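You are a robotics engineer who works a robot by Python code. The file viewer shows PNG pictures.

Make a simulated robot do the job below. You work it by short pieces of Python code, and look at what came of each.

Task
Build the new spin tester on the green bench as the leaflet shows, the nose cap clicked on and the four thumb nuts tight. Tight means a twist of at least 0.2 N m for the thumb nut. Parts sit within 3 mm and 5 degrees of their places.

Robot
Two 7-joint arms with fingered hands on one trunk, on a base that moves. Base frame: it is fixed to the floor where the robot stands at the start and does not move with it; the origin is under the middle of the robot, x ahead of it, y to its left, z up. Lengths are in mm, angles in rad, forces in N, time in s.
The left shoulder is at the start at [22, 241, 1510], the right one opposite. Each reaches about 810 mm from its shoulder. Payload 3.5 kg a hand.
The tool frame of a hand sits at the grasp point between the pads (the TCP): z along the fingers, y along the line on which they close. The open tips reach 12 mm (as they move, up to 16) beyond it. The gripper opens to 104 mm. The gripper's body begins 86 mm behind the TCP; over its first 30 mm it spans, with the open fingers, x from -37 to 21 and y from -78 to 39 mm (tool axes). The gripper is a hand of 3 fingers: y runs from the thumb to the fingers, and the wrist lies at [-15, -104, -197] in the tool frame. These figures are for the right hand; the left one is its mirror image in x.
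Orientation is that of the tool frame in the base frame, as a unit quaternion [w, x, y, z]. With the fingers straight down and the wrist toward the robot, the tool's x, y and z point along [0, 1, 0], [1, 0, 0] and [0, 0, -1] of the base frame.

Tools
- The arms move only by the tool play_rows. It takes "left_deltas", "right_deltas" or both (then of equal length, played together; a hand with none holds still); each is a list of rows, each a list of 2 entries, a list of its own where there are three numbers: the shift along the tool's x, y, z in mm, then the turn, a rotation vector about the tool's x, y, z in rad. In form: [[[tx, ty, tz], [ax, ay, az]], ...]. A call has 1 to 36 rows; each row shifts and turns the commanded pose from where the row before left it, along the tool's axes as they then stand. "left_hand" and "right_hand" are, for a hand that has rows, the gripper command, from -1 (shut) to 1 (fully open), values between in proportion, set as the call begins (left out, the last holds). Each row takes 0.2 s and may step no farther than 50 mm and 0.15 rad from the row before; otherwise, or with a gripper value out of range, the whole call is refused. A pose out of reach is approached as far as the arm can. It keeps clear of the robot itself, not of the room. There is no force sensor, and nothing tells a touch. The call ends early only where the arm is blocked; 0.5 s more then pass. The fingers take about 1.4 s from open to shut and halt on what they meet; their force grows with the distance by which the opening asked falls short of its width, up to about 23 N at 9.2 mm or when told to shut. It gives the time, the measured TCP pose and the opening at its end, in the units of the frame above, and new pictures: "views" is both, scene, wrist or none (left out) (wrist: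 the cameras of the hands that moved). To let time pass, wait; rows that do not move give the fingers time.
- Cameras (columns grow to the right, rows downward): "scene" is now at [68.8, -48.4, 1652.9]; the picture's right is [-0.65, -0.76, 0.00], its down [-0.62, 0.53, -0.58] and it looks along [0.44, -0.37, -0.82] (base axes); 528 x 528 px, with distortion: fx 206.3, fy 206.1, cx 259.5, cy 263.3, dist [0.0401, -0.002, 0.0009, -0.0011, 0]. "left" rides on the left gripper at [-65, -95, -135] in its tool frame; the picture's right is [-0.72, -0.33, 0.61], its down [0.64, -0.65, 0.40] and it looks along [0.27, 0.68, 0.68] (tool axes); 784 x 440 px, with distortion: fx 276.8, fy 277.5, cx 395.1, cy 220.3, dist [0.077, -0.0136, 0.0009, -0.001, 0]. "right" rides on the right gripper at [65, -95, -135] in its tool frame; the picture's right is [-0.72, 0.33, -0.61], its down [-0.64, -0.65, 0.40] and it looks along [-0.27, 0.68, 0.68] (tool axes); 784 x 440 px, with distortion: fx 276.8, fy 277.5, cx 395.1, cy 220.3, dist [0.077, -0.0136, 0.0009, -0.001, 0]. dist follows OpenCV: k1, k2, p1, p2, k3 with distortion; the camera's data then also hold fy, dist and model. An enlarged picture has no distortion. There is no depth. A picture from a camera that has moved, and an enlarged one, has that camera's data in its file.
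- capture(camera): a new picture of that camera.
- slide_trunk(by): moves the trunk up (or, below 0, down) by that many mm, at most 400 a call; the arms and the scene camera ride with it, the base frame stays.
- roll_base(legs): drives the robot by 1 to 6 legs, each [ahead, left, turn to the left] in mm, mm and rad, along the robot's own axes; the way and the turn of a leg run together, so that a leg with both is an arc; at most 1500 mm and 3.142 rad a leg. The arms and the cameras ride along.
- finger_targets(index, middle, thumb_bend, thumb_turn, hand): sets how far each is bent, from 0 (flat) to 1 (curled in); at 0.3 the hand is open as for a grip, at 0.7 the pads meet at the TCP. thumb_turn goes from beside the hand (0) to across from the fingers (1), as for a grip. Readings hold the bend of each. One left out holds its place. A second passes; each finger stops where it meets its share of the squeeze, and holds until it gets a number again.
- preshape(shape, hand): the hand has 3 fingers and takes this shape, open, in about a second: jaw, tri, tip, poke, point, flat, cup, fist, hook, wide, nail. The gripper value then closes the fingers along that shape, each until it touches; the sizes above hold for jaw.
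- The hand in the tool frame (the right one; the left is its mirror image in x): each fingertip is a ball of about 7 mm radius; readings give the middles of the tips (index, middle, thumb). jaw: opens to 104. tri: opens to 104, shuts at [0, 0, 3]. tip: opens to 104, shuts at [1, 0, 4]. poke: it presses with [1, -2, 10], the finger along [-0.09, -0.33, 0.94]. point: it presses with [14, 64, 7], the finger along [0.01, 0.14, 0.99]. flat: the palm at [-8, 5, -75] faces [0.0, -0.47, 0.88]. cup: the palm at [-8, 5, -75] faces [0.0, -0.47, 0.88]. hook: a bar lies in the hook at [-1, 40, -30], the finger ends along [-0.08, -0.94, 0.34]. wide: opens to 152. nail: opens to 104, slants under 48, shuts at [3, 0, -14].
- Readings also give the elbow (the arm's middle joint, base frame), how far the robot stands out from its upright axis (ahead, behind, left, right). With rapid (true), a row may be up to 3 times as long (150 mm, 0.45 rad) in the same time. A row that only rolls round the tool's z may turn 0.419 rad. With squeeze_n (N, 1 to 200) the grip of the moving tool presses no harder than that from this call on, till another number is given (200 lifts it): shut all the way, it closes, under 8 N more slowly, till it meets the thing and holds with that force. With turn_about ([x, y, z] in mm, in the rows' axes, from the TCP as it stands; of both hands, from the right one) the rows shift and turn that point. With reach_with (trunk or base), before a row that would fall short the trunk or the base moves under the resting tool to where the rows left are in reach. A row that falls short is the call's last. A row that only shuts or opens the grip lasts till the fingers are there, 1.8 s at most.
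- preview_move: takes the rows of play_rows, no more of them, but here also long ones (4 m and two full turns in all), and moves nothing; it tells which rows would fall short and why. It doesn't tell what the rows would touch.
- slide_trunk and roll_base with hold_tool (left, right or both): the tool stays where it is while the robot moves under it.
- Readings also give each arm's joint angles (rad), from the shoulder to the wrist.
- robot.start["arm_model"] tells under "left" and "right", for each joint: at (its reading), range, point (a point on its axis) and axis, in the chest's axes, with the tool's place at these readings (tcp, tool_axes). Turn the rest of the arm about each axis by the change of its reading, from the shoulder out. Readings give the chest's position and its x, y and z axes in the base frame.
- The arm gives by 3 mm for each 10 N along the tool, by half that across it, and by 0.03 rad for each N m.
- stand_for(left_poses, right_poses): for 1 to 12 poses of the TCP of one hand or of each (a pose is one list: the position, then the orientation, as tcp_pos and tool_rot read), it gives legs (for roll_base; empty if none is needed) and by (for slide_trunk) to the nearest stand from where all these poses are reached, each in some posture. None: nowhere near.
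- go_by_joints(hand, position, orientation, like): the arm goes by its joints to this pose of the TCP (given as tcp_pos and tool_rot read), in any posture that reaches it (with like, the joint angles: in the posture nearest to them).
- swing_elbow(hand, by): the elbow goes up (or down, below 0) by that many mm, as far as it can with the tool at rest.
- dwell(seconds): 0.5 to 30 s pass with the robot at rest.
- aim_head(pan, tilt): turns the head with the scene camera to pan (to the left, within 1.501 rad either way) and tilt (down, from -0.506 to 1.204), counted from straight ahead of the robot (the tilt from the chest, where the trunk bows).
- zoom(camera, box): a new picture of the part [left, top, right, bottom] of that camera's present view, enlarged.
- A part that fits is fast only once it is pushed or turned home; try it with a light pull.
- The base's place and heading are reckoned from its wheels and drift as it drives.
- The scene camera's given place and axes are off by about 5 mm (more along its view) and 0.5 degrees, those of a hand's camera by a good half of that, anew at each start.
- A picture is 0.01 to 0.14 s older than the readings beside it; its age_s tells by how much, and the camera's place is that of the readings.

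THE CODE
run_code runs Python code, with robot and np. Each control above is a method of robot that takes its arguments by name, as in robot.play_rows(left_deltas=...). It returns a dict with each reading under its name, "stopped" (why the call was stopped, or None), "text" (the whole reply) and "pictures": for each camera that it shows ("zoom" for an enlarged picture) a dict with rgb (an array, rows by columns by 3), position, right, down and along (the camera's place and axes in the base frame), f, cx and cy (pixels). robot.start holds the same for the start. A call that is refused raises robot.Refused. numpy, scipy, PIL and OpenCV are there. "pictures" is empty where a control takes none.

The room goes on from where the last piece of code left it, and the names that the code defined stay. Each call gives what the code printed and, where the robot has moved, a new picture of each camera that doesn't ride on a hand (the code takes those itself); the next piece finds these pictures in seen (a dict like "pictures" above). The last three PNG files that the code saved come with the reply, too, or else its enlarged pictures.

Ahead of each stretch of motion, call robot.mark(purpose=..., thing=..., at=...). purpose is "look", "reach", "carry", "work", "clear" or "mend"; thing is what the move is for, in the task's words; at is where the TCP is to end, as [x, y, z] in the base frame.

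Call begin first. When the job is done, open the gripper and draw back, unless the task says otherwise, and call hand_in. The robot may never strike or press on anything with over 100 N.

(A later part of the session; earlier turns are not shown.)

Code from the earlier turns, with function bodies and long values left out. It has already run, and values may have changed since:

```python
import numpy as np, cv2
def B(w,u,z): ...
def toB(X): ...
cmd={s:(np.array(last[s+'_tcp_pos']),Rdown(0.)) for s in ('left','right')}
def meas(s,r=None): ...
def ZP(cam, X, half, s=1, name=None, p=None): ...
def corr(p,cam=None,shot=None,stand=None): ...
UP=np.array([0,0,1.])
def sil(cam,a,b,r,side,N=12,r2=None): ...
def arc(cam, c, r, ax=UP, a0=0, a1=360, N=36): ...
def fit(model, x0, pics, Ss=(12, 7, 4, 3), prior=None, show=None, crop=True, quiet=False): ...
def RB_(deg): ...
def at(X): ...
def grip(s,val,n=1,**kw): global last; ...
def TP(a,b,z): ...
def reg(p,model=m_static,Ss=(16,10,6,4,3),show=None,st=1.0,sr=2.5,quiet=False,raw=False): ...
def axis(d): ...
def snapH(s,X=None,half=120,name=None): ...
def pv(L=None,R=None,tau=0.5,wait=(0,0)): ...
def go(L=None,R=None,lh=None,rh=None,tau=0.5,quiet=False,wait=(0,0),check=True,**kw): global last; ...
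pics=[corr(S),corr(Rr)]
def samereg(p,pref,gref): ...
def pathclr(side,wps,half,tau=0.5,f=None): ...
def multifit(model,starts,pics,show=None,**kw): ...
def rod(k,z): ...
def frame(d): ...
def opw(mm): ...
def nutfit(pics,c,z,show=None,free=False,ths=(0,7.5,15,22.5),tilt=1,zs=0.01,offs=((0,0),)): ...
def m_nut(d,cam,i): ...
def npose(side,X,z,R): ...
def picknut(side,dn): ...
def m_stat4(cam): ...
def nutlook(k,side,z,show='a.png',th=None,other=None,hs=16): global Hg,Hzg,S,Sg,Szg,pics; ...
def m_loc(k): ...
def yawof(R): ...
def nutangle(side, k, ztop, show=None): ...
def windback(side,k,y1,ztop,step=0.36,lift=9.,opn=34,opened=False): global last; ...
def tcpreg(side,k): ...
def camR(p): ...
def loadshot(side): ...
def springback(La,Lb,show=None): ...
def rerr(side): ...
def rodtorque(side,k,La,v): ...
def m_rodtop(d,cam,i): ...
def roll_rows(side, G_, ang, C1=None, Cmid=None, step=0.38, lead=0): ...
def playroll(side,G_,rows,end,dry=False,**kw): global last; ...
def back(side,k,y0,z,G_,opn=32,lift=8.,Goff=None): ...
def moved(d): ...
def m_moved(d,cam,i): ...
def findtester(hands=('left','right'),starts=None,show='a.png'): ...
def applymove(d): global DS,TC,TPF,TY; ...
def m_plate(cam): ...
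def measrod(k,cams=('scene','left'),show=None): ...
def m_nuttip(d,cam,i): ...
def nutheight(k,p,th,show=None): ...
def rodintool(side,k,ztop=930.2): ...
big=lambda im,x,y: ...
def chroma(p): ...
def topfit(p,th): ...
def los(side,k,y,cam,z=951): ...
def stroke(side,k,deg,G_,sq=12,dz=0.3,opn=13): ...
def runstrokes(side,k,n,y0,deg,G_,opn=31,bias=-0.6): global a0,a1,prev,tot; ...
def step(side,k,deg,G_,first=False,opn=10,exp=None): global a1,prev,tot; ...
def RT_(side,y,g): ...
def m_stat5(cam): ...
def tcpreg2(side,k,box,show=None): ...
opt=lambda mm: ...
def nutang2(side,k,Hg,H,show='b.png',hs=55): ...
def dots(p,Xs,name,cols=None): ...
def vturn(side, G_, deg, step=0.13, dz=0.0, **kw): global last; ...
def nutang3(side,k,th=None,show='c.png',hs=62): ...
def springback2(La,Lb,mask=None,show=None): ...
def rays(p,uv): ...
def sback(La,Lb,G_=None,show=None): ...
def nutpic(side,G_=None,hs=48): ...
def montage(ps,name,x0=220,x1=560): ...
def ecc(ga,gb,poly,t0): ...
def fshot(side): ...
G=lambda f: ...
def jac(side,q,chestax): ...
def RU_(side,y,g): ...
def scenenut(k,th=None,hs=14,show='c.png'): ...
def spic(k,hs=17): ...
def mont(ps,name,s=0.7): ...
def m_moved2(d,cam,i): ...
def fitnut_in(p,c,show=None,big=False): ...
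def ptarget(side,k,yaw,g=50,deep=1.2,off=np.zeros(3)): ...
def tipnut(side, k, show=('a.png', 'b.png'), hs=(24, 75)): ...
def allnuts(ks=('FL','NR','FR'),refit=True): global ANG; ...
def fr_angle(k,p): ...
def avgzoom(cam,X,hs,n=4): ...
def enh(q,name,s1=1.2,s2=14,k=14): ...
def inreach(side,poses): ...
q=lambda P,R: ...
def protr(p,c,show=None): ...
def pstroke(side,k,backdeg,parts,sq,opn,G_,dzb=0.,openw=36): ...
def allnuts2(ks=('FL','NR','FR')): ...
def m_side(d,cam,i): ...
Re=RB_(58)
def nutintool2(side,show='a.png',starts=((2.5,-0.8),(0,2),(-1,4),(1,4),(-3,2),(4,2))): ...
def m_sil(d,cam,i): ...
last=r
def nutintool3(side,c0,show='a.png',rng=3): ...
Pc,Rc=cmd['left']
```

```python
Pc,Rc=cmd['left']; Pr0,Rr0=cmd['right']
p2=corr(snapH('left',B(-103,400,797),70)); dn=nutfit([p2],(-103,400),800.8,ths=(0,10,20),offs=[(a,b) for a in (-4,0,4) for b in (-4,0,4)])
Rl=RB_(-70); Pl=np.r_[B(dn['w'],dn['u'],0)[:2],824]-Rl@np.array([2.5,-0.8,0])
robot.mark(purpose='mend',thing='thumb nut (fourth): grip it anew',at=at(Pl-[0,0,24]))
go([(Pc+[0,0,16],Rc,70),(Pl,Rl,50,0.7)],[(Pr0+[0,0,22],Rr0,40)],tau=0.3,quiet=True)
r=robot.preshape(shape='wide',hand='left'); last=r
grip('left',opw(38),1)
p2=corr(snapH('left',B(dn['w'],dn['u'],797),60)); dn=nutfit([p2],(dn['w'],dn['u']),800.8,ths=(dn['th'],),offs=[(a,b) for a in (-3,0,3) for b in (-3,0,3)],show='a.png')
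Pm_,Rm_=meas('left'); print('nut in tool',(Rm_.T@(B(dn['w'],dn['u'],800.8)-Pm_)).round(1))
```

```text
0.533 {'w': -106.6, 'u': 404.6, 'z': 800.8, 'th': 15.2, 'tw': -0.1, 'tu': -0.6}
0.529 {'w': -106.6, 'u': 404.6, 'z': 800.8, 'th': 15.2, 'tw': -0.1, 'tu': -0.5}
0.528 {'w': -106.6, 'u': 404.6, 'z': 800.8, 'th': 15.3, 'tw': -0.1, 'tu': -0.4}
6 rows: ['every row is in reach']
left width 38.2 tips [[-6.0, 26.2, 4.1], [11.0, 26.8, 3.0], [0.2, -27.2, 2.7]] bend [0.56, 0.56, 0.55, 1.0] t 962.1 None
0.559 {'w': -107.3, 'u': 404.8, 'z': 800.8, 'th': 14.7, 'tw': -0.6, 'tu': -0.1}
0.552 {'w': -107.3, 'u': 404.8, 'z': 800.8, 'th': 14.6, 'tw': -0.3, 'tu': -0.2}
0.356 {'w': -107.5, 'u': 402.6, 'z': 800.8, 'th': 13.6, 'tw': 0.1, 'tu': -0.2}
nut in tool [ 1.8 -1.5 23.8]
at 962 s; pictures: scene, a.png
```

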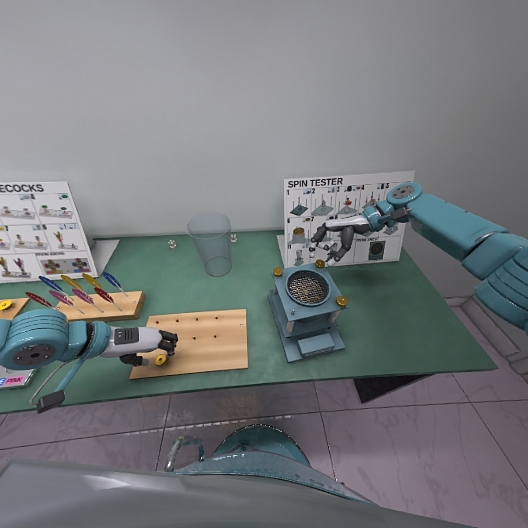

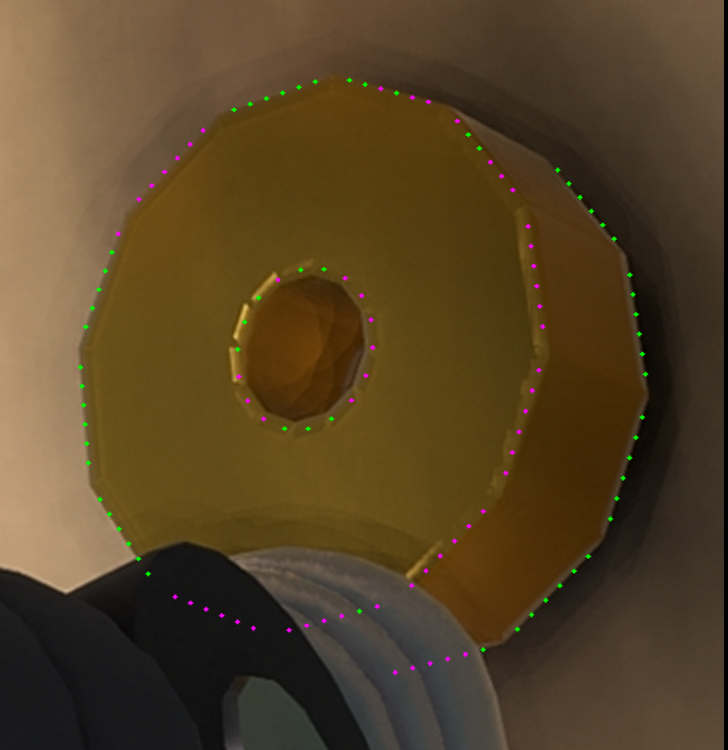

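```python
import linecache
r=robot.capture(camera='scene'); r2=robot.capture(camera='left')
from PIL import Image
a=Image.fromarray(r['pictures']['scene']['rgb']).resize((880,880)); b=Image.fromarray(r2['pictures']['left']['rgb']).resize((980,550))
im=Image.new('RGB',(1860,880)); im.paste(a,(0,0)); im.paste(b,(880,0)); im.save('v.png')
print(r['text'][:2500])
print(dn)
Pm_,Rm_=meas('left'); print(toB(Pm_),yawof(Rm_))
dn2=nutintool3('left',[1.8,-1.5,23.8])
print(dn2)
```

```text
taken
{'w': np.float64(-107.33558901259708), 'u': np.float64(404.7891046757893), 'z': np.float64(800.8004152774411), 'th': np.float64(14.699536168126173), 'tw': np.float64(-0.6019705086214636), 'tu': np.float64(-0.14837047034832238)}
[-108.6  402.8  824.6] -70.13627250107811
0.658 {'w': -107.7, 'u': 404.9, 'z': 801.6, 'th': 15.1, 'tw': 18.4, 'tu': -47.5}
0.634 {'w': -107.5, 'u': 404.8, 'z': 801.3, 'th': 15.6, 'tw': 15.7, 'tu': -49.2}
0.603 {'w': -108.2, 'u': 405.6, 'z': 802.8, 'th': 14.0, 'tw': 53.8, 'tu': -16.3}
nut in tool [ 1.5 -1.7 23.6] [-0.019, 0.01, -1.0] top z 801.0 angle 15.2
{'w': np.float64(-107.66528396361223), 'u': np.float64(404.8660796049077), 'z': np.float64(801.0137860722853), 'th': np.float64(15.247254062063554), 'tw': np.float64(-18.779909867095775), 'tu': np.float64(-14.971220314134118)}
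at 962 s; pictures: v.png, a.png
```

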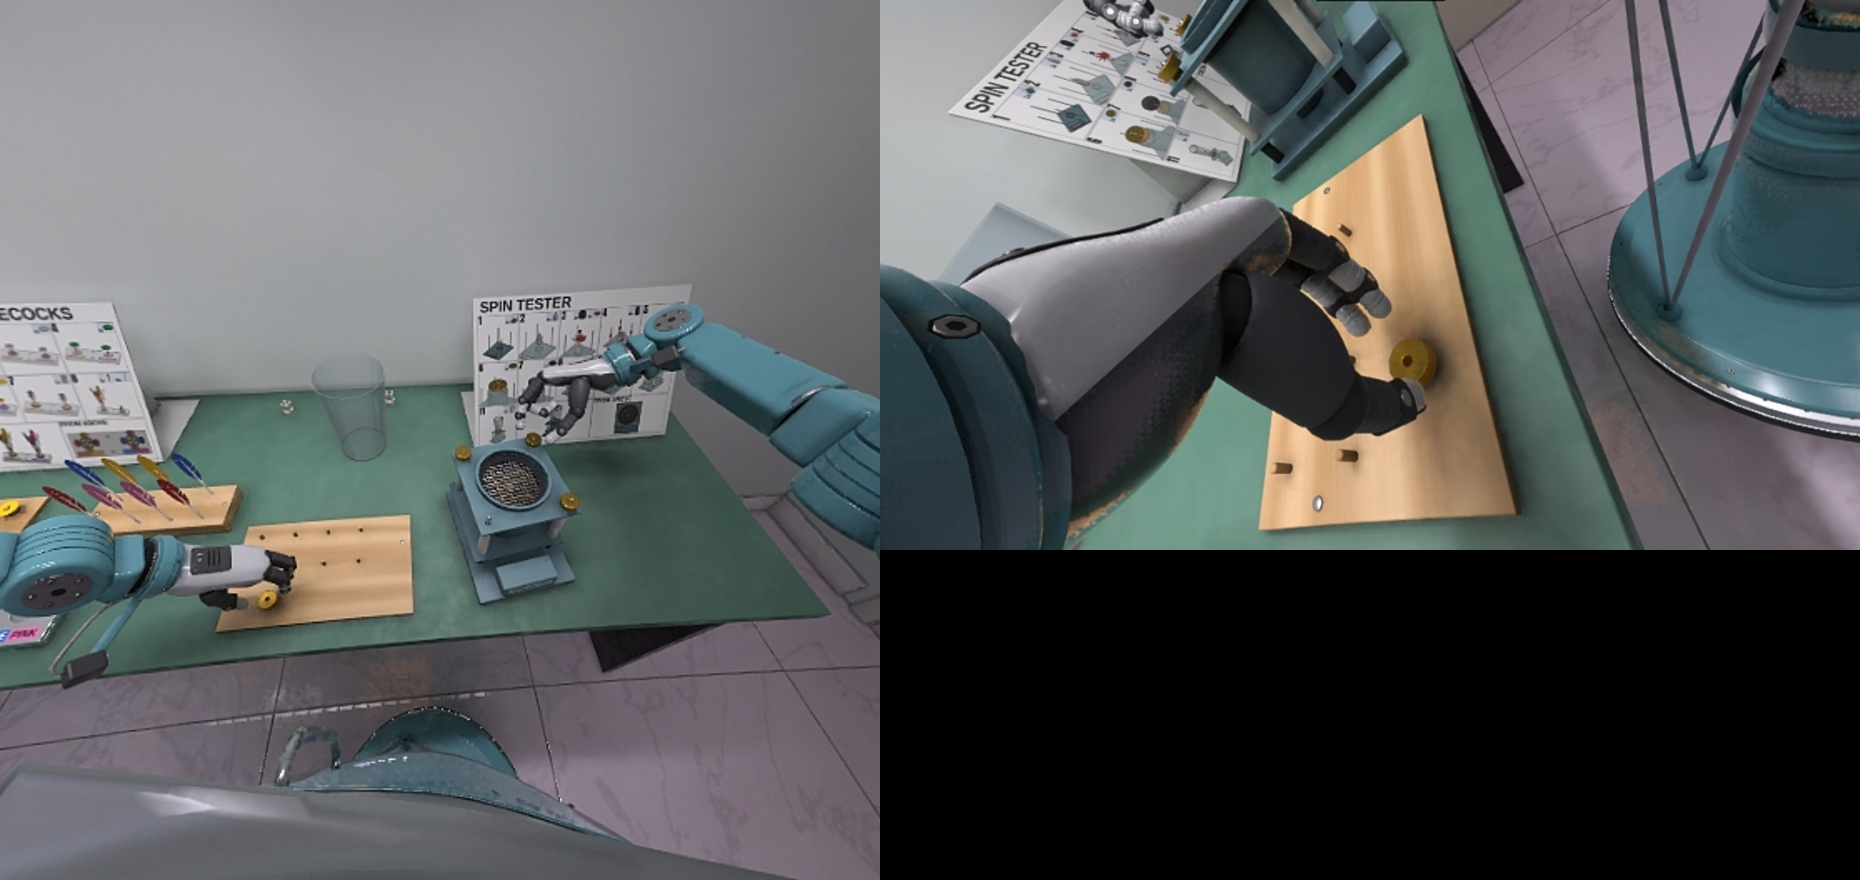

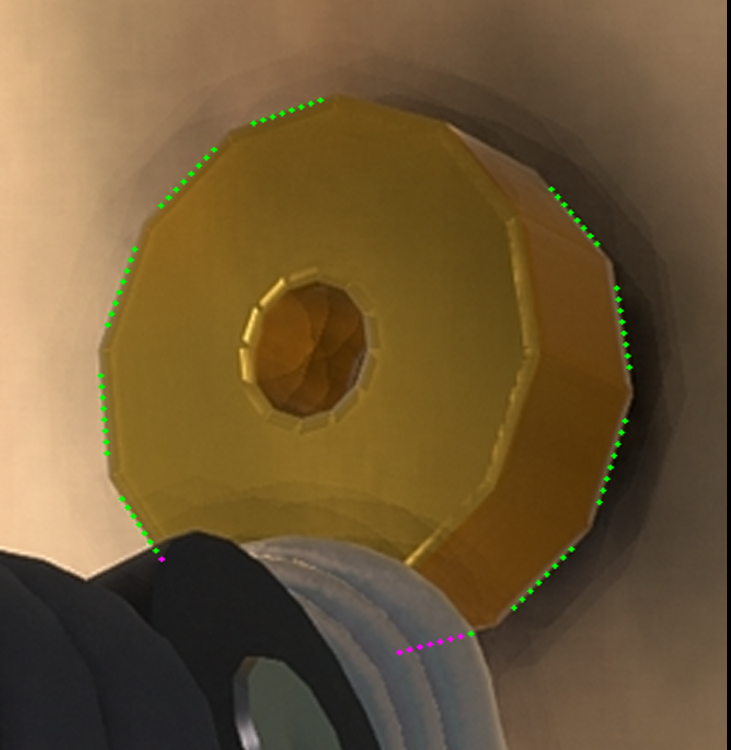

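```python
robot.mark(purpose='reach',thing='thumb nut',at=[float(x) for x in B(dn['w'],dn['u'],799)])
import time
t0=time.time()
try:
    picknut('left',dict(dn,z=799.6))
except AssertionError as e:
    print('width off')
print(time.time()-t0)
Pm_,Rm_=meas('left'); print(toB(Pm_),toB(cmd['left'][0]))
g=snapH('left',Pm_,120); Image.fromarray(g['rgb']).save('v.png')
```

```text
move [ -0.6   0.6 -25.9]
4 rows: ['every row is in reach']
left width 18.8 tips [[-5.9, 15.2, 4.0], [10.6, 14.6, 4.5], [-0.4, -21.2, 3.2]] bend [0.64, 0.65, 0.61, 1.0] t 964.3 None
1.8974556922912598
[-109.6  402.9  800.2] [-109.4  403.4  798.1]
at 964 s; pictures: scene, v.png
```

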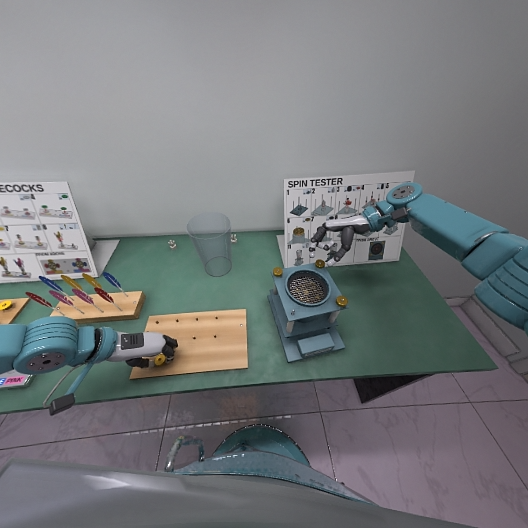

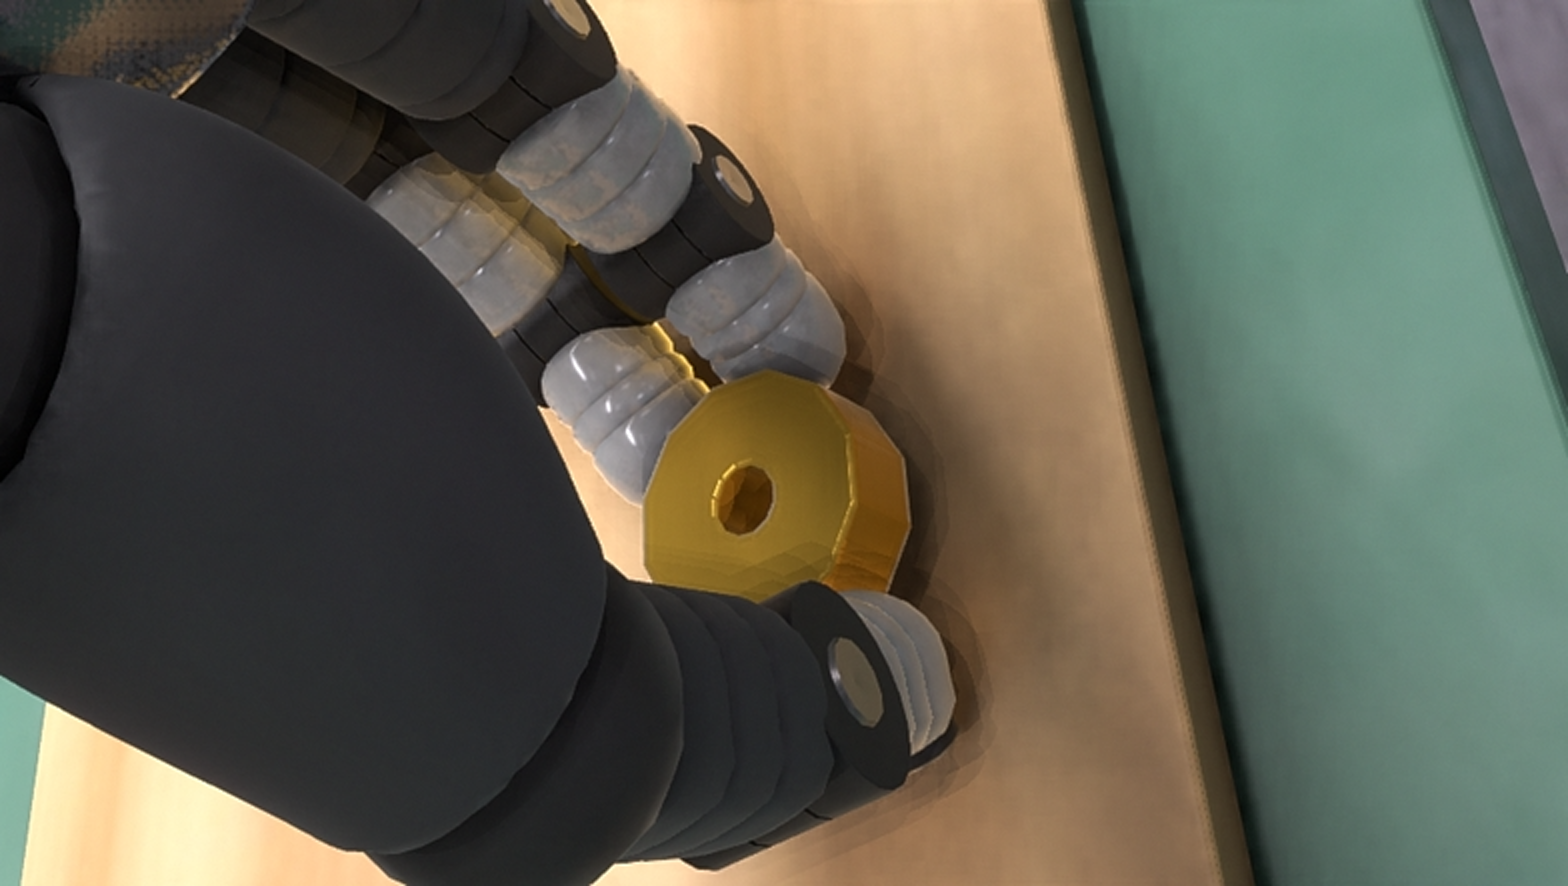

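```python
robot.mark(purpose='carry',thing='thumb nut',at=[float(x) for x in rod('NL',952)])
P,R=cmd['left']
go([(P+[0,0,8],R,30),(P+[0,0,28],R,60)],None,tau=0.3)
Pm_,Rm_=meas('left'); print(toB(Pm_),last['left_width'],last['left_fingertips'])
g=snapH('left',Pm_,120); Image.fromarray(g['rgb']).resize((1176,660)).save('v.png')
```

```text
5 rows: ['every row is in reach']
left P [ 493.4 -271.8  826. ] B [-108.6  403.9  826. ] err [ 1.   0.3 -0.1] rot mrad [-1.9 -4.1 -0.4] w 17.0 q [1.43, 1.52, -2.09, 2.27, 1.16, -0.37, -0.26]
t 965.7 stopped None [] chest [148.0, -406.3, 1211.4]
[-108.6  403.9  826. ] 17.0 [[-5.9, 15.2, 4.0], [10.7, 13.0, 4.5], [0.0, -18.6, 4.0]]
at 966 s; pictures: scene, v.png
```

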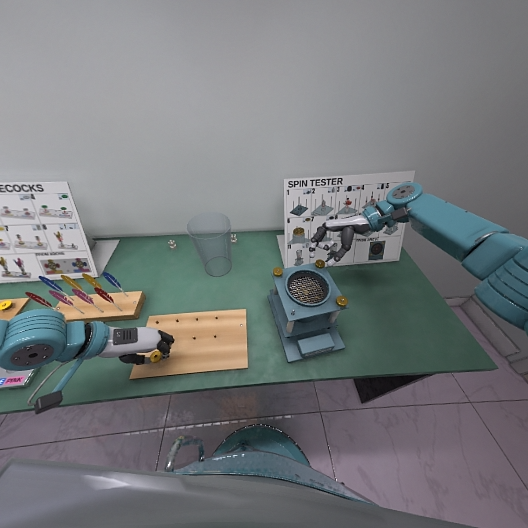

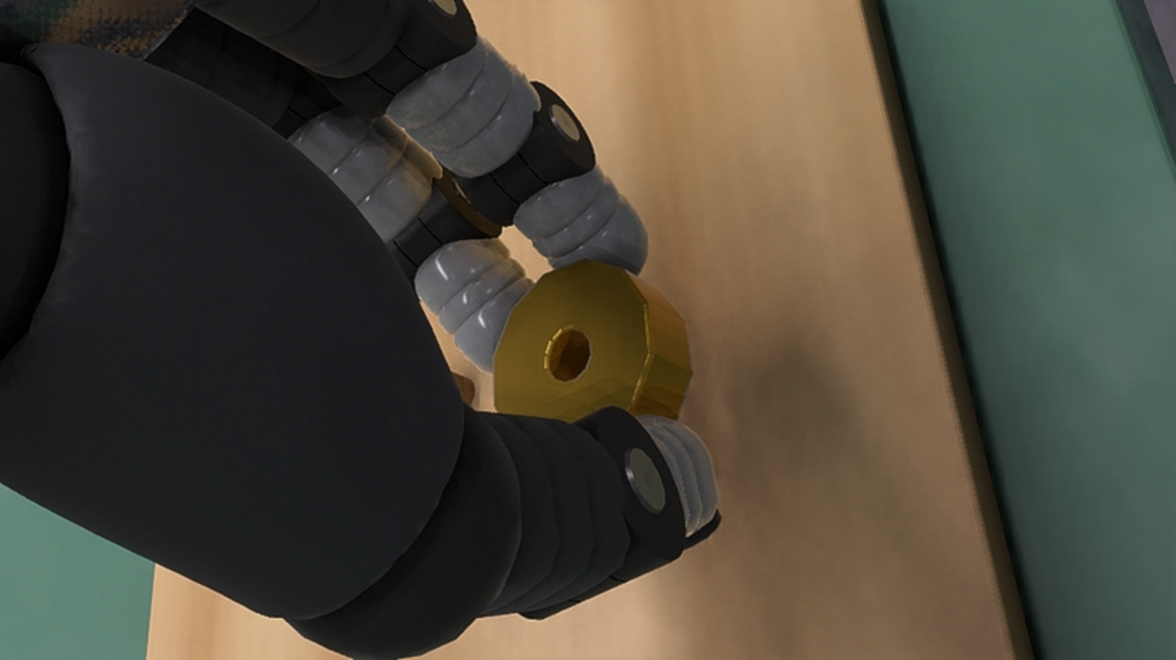

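```python
Pm_,Rm_=meas('left'); g=corr(snapH('left',Pm_,80)); st=[]
c=toB(Pm_+Rm_@np.array([2.5,-1.5,-1.5]))
for dw in (-2,0,2):
  for du in (-2,0,2):
    for tw,tu in ((0,0),(150,0),(-150,0),(0,150),(0,-150)):
        st+=[dict(w=c[0]+dw,u=c[1]+du,z=c[2],th=t,tw=tw,tu=tu) for t in (5,20)]
d=multifit(m_nut,st,[g],Ss=(30,20,12,7,4,3),prior=dict(tw=300,tu=300,z=4),show='a.png')
X=frame(d); print('nut in tool',(Rm_.T@(X[0]-Pm_)).round(1),np.round(Rm_.T@X[3],3).tolist())
print(robot.dwell.__doc__ if False else '')
```

```text
0.614 {'w': -105.1, 'u': 403.7, 'z': 824.0, 'th': 15.8, 'tw': -15.0, 'tu': -45.2}
0.613 {'w': -105.2, 'u': 403.8, 'z': 824.2, 'th': 15.7, 'tw': -14.0, 'tu': -45.1}
0.613 {'w': -105.1, 'u': 403.7, 'z': 824.1, 'th': 15.8, 'tw': -15.0, 'tu': -45.4}
nut in tool [3.2 1.4 2. ] [-0.026, 0.039, -0.999]
at 966 s; pictures: a.png
```

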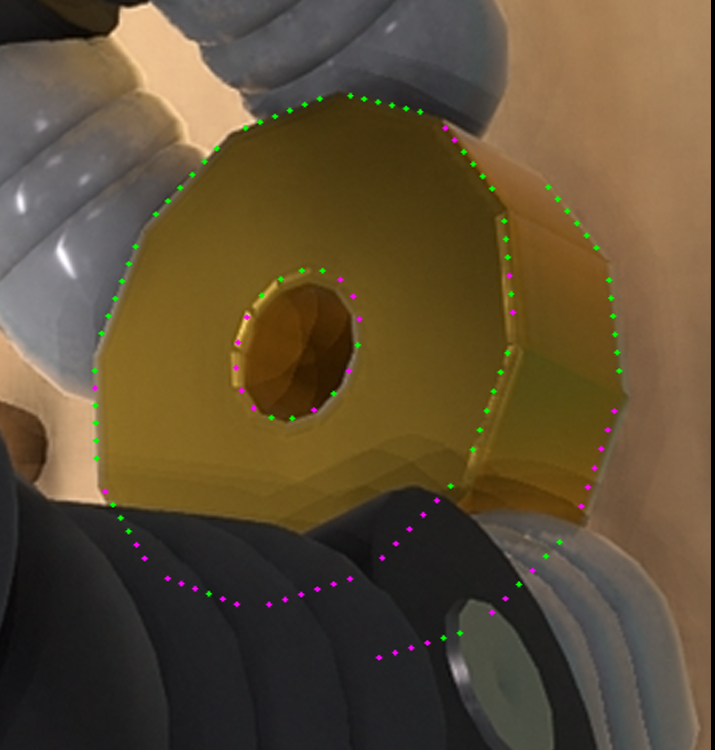

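```python
ks=[k for k in linecache.cache if k.startswith('code')]
ks=sorted(ks,key=lambda k:int(k[4:]) if k[4:].isdigit() else -1)
print(len(ks),ks[-1])
hits=[k for k in ks if 'nutlook(' in ''.join(linecache.cache[k][2])]
print(hits)
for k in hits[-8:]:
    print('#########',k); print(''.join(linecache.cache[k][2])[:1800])
```

```text
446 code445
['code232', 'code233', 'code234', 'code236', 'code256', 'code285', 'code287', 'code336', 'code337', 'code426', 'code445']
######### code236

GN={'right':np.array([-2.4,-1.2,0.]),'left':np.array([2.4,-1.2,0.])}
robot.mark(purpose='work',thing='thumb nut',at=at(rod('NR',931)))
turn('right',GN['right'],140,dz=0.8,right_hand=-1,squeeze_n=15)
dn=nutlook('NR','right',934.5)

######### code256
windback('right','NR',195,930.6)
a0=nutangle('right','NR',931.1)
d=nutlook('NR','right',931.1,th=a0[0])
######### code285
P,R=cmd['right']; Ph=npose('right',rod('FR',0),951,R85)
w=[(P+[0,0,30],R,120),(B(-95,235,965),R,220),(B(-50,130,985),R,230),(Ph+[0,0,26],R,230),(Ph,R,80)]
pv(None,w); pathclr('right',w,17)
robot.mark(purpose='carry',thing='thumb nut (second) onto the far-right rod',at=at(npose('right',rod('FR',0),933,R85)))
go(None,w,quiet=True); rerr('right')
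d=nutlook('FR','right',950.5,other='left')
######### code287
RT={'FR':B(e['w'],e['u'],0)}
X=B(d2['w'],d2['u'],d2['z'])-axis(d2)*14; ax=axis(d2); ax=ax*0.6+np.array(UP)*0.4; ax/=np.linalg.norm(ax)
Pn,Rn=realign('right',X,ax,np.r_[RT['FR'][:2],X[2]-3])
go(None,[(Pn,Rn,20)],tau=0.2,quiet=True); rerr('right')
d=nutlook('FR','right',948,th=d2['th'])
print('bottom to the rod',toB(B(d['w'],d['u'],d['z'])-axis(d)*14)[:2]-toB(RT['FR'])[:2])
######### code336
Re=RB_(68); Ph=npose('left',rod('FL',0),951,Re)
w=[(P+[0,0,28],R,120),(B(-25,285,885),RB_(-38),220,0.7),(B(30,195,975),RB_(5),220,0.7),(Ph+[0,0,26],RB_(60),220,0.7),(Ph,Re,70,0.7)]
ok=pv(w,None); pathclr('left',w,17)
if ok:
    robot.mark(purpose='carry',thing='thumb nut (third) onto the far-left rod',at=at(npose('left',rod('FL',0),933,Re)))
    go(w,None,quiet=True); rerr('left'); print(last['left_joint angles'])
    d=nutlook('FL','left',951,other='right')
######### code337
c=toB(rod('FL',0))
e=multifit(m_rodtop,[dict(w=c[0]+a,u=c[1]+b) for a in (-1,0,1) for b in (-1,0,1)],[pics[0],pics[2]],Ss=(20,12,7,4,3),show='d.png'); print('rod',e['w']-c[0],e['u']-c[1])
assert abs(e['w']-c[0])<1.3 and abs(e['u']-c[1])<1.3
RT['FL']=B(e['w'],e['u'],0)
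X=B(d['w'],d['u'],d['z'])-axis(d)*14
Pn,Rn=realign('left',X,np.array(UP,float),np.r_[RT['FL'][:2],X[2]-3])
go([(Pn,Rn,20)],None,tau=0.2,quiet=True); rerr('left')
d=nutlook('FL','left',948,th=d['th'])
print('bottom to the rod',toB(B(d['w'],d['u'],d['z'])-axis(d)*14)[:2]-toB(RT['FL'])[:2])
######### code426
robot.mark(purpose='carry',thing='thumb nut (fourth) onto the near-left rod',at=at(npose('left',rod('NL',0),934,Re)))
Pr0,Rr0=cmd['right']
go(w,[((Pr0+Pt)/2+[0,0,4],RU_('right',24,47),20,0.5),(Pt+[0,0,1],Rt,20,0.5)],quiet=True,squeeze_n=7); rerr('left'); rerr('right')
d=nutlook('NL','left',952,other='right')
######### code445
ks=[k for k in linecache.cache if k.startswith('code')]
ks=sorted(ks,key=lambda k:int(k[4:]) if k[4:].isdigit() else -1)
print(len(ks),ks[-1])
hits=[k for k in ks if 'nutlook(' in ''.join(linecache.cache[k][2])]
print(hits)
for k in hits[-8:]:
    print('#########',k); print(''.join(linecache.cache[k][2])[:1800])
at 966 s; pictures: none, as the robot has not moved
```

```python
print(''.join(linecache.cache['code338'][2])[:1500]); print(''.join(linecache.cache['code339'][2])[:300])
P,R=cmd['left']; Re=RB_(58); gN=np.array([2.9,0.8,0]); Ph=np.r_[rod('NL',0)[:2],953]-Re@gN
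w=[(B(-60,330,865),RB_(-55),160,0.6),(B(-30,270,905),RB_(-35),200,0.7),(B(-30,190,975),RB_(5),200,0.7),(Ph+[0,0,26],RB_(50),200,0.7),(Ph,Re,70,0.7)]
ok=pv(w,None); pathclr('left',w,17)
if ok:
    robot.mark(purpose='carry',thing='thumb nut (fourth) onto the near-left rod',at=at(npose('left',rod('NL',0),935,Re)))
    go(w,None,quiet=True); rerr('left'); print(last['left_width'],last['left_fingertips'])
    d=nutlook('NL','left',951.5,other='right')
```

```text
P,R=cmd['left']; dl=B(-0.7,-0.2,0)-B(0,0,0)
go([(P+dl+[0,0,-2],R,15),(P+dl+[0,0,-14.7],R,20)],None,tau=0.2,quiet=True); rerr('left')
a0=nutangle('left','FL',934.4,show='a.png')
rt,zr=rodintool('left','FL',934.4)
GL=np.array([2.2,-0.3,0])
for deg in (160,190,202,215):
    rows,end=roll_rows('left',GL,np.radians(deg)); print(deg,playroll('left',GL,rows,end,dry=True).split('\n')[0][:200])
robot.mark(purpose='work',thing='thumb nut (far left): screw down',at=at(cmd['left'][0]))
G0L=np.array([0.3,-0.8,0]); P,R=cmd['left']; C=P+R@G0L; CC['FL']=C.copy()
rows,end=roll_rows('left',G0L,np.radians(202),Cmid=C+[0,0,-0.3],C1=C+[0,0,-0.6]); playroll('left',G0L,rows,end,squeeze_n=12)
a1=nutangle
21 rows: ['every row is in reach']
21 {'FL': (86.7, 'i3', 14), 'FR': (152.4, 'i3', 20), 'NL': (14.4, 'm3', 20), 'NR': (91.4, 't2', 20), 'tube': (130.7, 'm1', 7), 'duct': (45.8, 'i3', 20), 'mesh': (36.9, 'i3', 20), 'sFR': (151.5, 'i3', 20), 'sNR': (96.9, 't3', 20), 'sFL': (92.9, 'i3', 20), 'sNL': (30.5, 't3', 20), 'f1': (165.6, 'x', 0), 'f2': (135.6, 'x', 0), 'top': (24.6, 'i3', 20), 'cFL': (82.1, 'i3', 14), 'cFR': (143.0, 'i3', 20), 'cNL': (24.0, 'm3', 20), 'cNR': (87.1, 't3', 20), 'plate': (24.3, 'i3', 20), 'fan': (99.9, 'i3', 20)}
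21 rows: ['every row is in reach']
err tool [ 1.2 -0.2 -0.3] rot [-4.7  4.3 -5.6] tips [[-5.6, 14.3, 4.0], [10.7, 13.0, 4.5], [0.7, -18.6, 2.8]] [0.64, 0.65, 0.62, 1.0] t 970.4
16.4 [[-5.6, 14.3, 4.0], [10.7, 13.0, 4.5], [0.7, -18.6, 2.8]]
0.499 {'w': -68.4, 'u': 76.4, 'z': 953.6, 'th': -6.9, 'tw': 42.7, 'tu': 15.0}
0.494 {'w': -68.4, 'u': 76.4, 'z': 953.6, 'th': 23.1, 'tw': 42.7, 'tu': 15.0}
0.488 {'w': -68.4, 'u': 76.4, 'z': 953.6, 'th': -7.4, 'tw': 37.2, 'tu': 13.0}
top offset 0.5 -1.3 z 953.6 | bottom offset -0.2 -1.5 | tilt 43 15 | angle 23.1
at 970 s; pictures: scene, b.png, c.png, a.png
```

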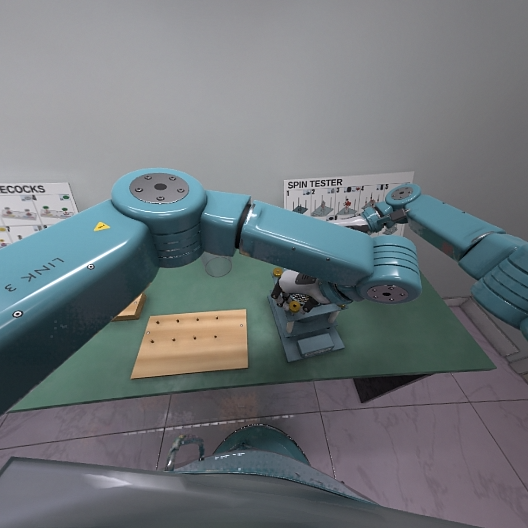

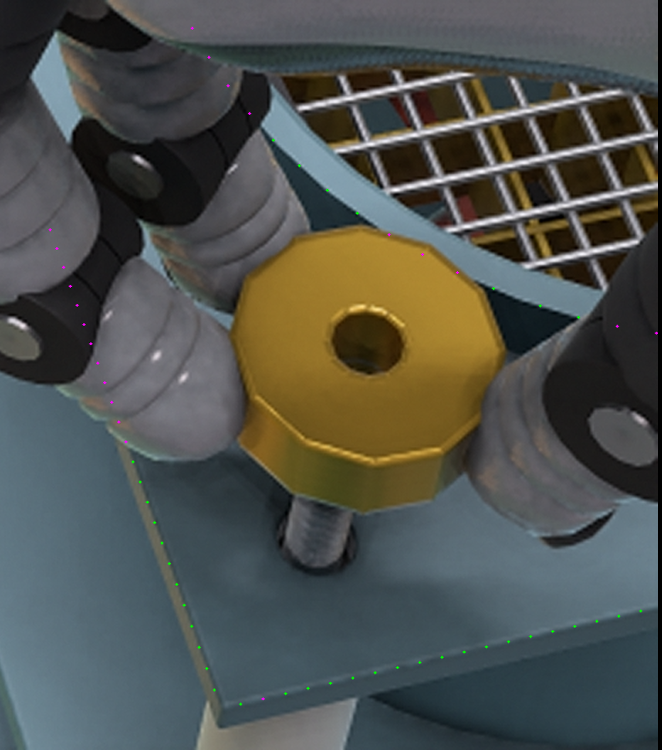

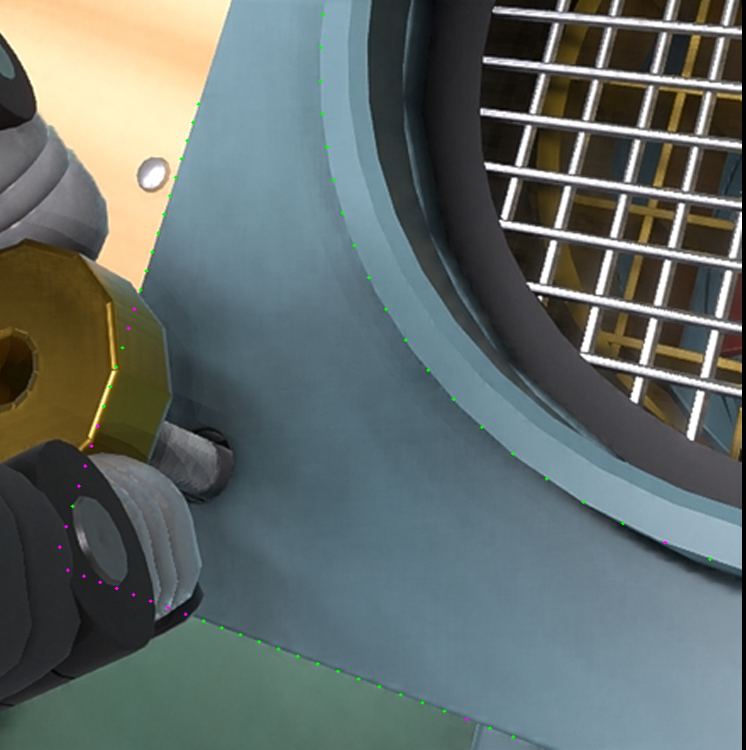

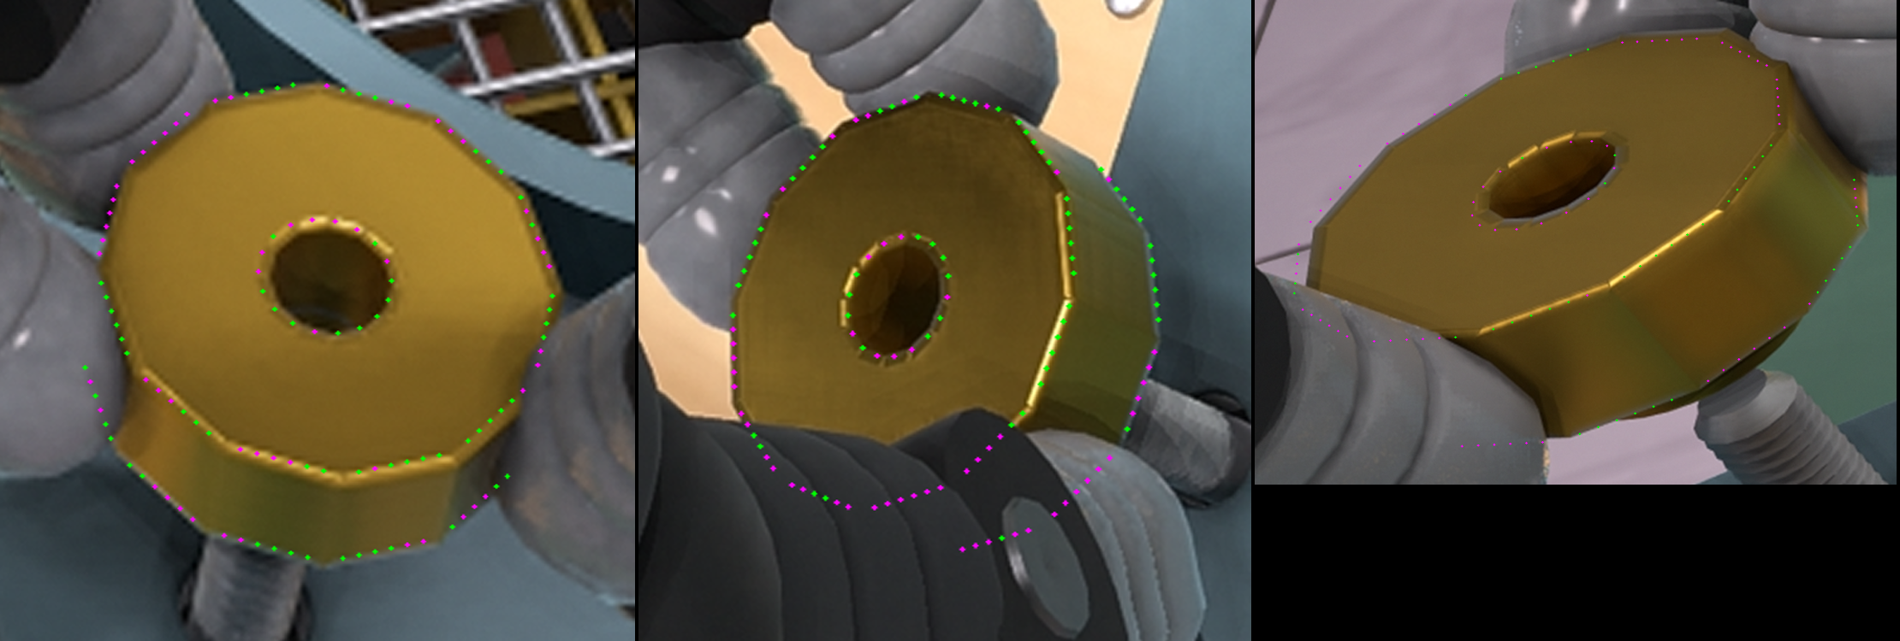

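```python
c=toB(rod('NL',0))
e=multifit(m_rodtop,[dict(w=c[0]+a,u=c[1]+b) for a in (-1,0,1) for b in (-1,0,1)],[pics[0],pics[2]],Ss=(20,12,7,4,3),show='d.png'); print('rod',e['w']-c[0],e['u']-c[1])
e3=multifit(m_rodtop,[dict(w=c[0]+a,u=c[1]+b) for a in (-1,0,1) for b in (-1,0,1)],pics,Ss=(20,12,7,4,3)); print('rod 3',e3['w']-c[0],e3['u']-c[1])
for sel in ([0,1],[0,2],[1,2]):
    dd=nutfit([pics[i] for i in sel],c,953.6,zs=3,tilt=100,ths=(23,),offs=((0.5,-1.3),(0,0),(1,-2)))
    bb=toB(B(dd['w'],dd['u'],dd['z'])-axis(dd)*14); print(sel,'bottom',(bb[:2]-c[:2]).round(2),round(bb[2],1),'tilt',round(dd['tw']),round(dd['tu']))
Pm_,Rm_=meas('left'); print(toB(Pm_), Rm_.T@(B(d['w'],d['u'],d['z'])-Pm_))
```

```text
0.447 {'w': -69.8, 'u': 77.0}
0.444 {'w': -69.8, 'u': 77.0}
0.402 {'w': -69.5, 'u': 78.3}
rod -0.7960541205374625 -0.6988585181692883
0.492 {'w': -69.8, 'u': 77.0}
0.492 {'w': -69.8, 'u': 77.0}
0.375 {'w': -69.5, 'u': 78.3}
rod 3 -0.8159767385074304 -0.6845299161109182
0.596 {'w': -68.6, 'u': 76.3, 'z': 954.0, 'th': 22.1, 'tw': 48.9, 'tu': 35.4}
0.595 {'w': -68.6, 'u': 76.3, 'z': 954.0, 'th': 22.0, 'tw': 48.5, 'tu': 35.4}
0.594 {'w': -68.6, 'u': 76.3, 'z': 954.0, 'th': 22.1, 'tw': 48.4, 'tu': 35.1}
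[0, 1] bottom [-0.3 -1.9] 940.0 tilt 49 35
0.469 {'w': -68.4, 'u': 76.5, 'z': 953.6, 'th': 20.6, 'tw': 3.4, 'tu': 0.4}
0.462 {'w': -68.3, 'u': 76.6, 'z': 953.6, 'th': 20.3, 'tw': -6.3, 'tu': -16.7}
0.449 {'w': -68.3, 'u': 76.4, 'z': 953.6, 'th': 22.4, 'tw': 14.1, 'tu': -5.2}
[0, 2] bottom [ 0.6 -1.2] 939.6 tilt 3 0
0.5 {'w': -68.6, 'u': 77.3, 'z': 953.0, 'th': 21.3, 'tw': 0.1, 'tu': 9.7}
0.491 {'w': -68.4, 'u': 77.2, 'z': 953.1, 'th': 23.1, 'tw': 33.2, 'tu': 13.1}
0.479 {'w': -68.3, 'u': 76.9, 'z': 953.5, 'th': 20.9, 'tw': 1.9, 'tu': -4.0}
[1, 2] bottom [ 0.3 -0.6] 939.0 tilt 0 10
[-68.1  75.9 953.3] [ 0.6  0.2 -0.3]
at 970 s; pictures: d.png
```

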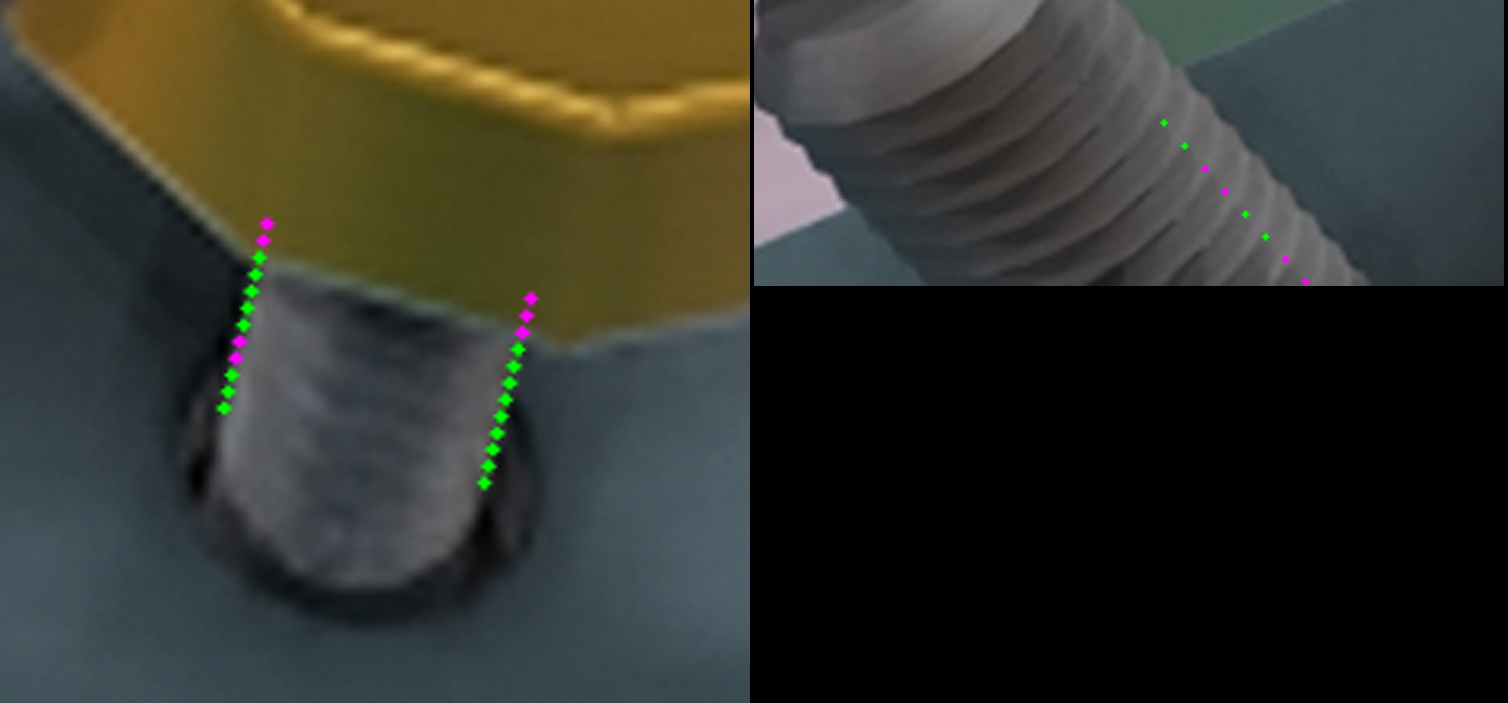

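```python
k='NL'
O=snapH('right',TP(0,0,915),120); Og=reg(O,model=m_stat4,Ss=(30,24,16,10,6,4,3),quiet=True); Ozg=samereg(ZP('right',rod(k,934),60,2),O,Og)
Oz=reg(Ozg,model=m_loc(k),raw=True,Ss=(10,6,4,3),quiet=True,st=0.3,sr=1,show='b.png')
pp=[pics[0],pics[1],Oz]
def m_rodNL(d,cam,i):
    z1={0:923,1:923,2:930}[i]
    out=[sil(cam,B(d['w'],d['u'],917.5),B(d['w'],d['u'],z1),2.92,s,14) for s in (-1,1)]
    if i==2: out.append(arc(cam,B(d['w'],d['u'],932.8),1.95,UP,0,345,24))
    return out
e=multifit(m_rodNL,[dict(w=c[0]+a,u=c[1]+b) for a in (-1,0,1) for b in (-1,0,1)],pp,Ss=(20,12,7,4,3),show='d.png'); print('rod',e['w']-c[0],e['u']-c[1])
dd=nutfit(pp,c,953.6,zs=3,tilt=60,ths=(22,),offs=((0.5,-1.3),(0,0),(1,-2)),show='a.png')
bb=toB(B(dd['w'],dd['u'],dd['z'])-axis(dd)*14); print('bottom',(bb[:2]-c[:2]).round(2),round(bb[2],1),'tilt',round(dd['tw']),round(dd['tu']))
```

```text
0.717 {'w': -69.7, 'u': 77.0}
0.717 {'w': -69.7, 'u': 77.0}
0.717 {'w': -69.7, 'u': 77.0}
rod -0.7821548368052049 -0.6649462097705481
0.57 {'w': -68.5, 'u': 76.3, 'z': 953.9, 'th': 22.2, 'tw': 43.2, 'tu': 25.9}
0.568 {'w': -68.6, 'u': 76.2, 'z': 953.8, 'th': 22.4, 'tw': 42.2, 'tu': 13.8}
0.566 {'w': -68.5, 'u': 76.3, 'z': 953.8, 'th': 22.2, 'tw': 45.2, 'tu': 16.2}
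bottom [-0.2 -1.8] 939.9 tilt 43 26
at 970 s; pictures: b.png, d.png, a.png
```

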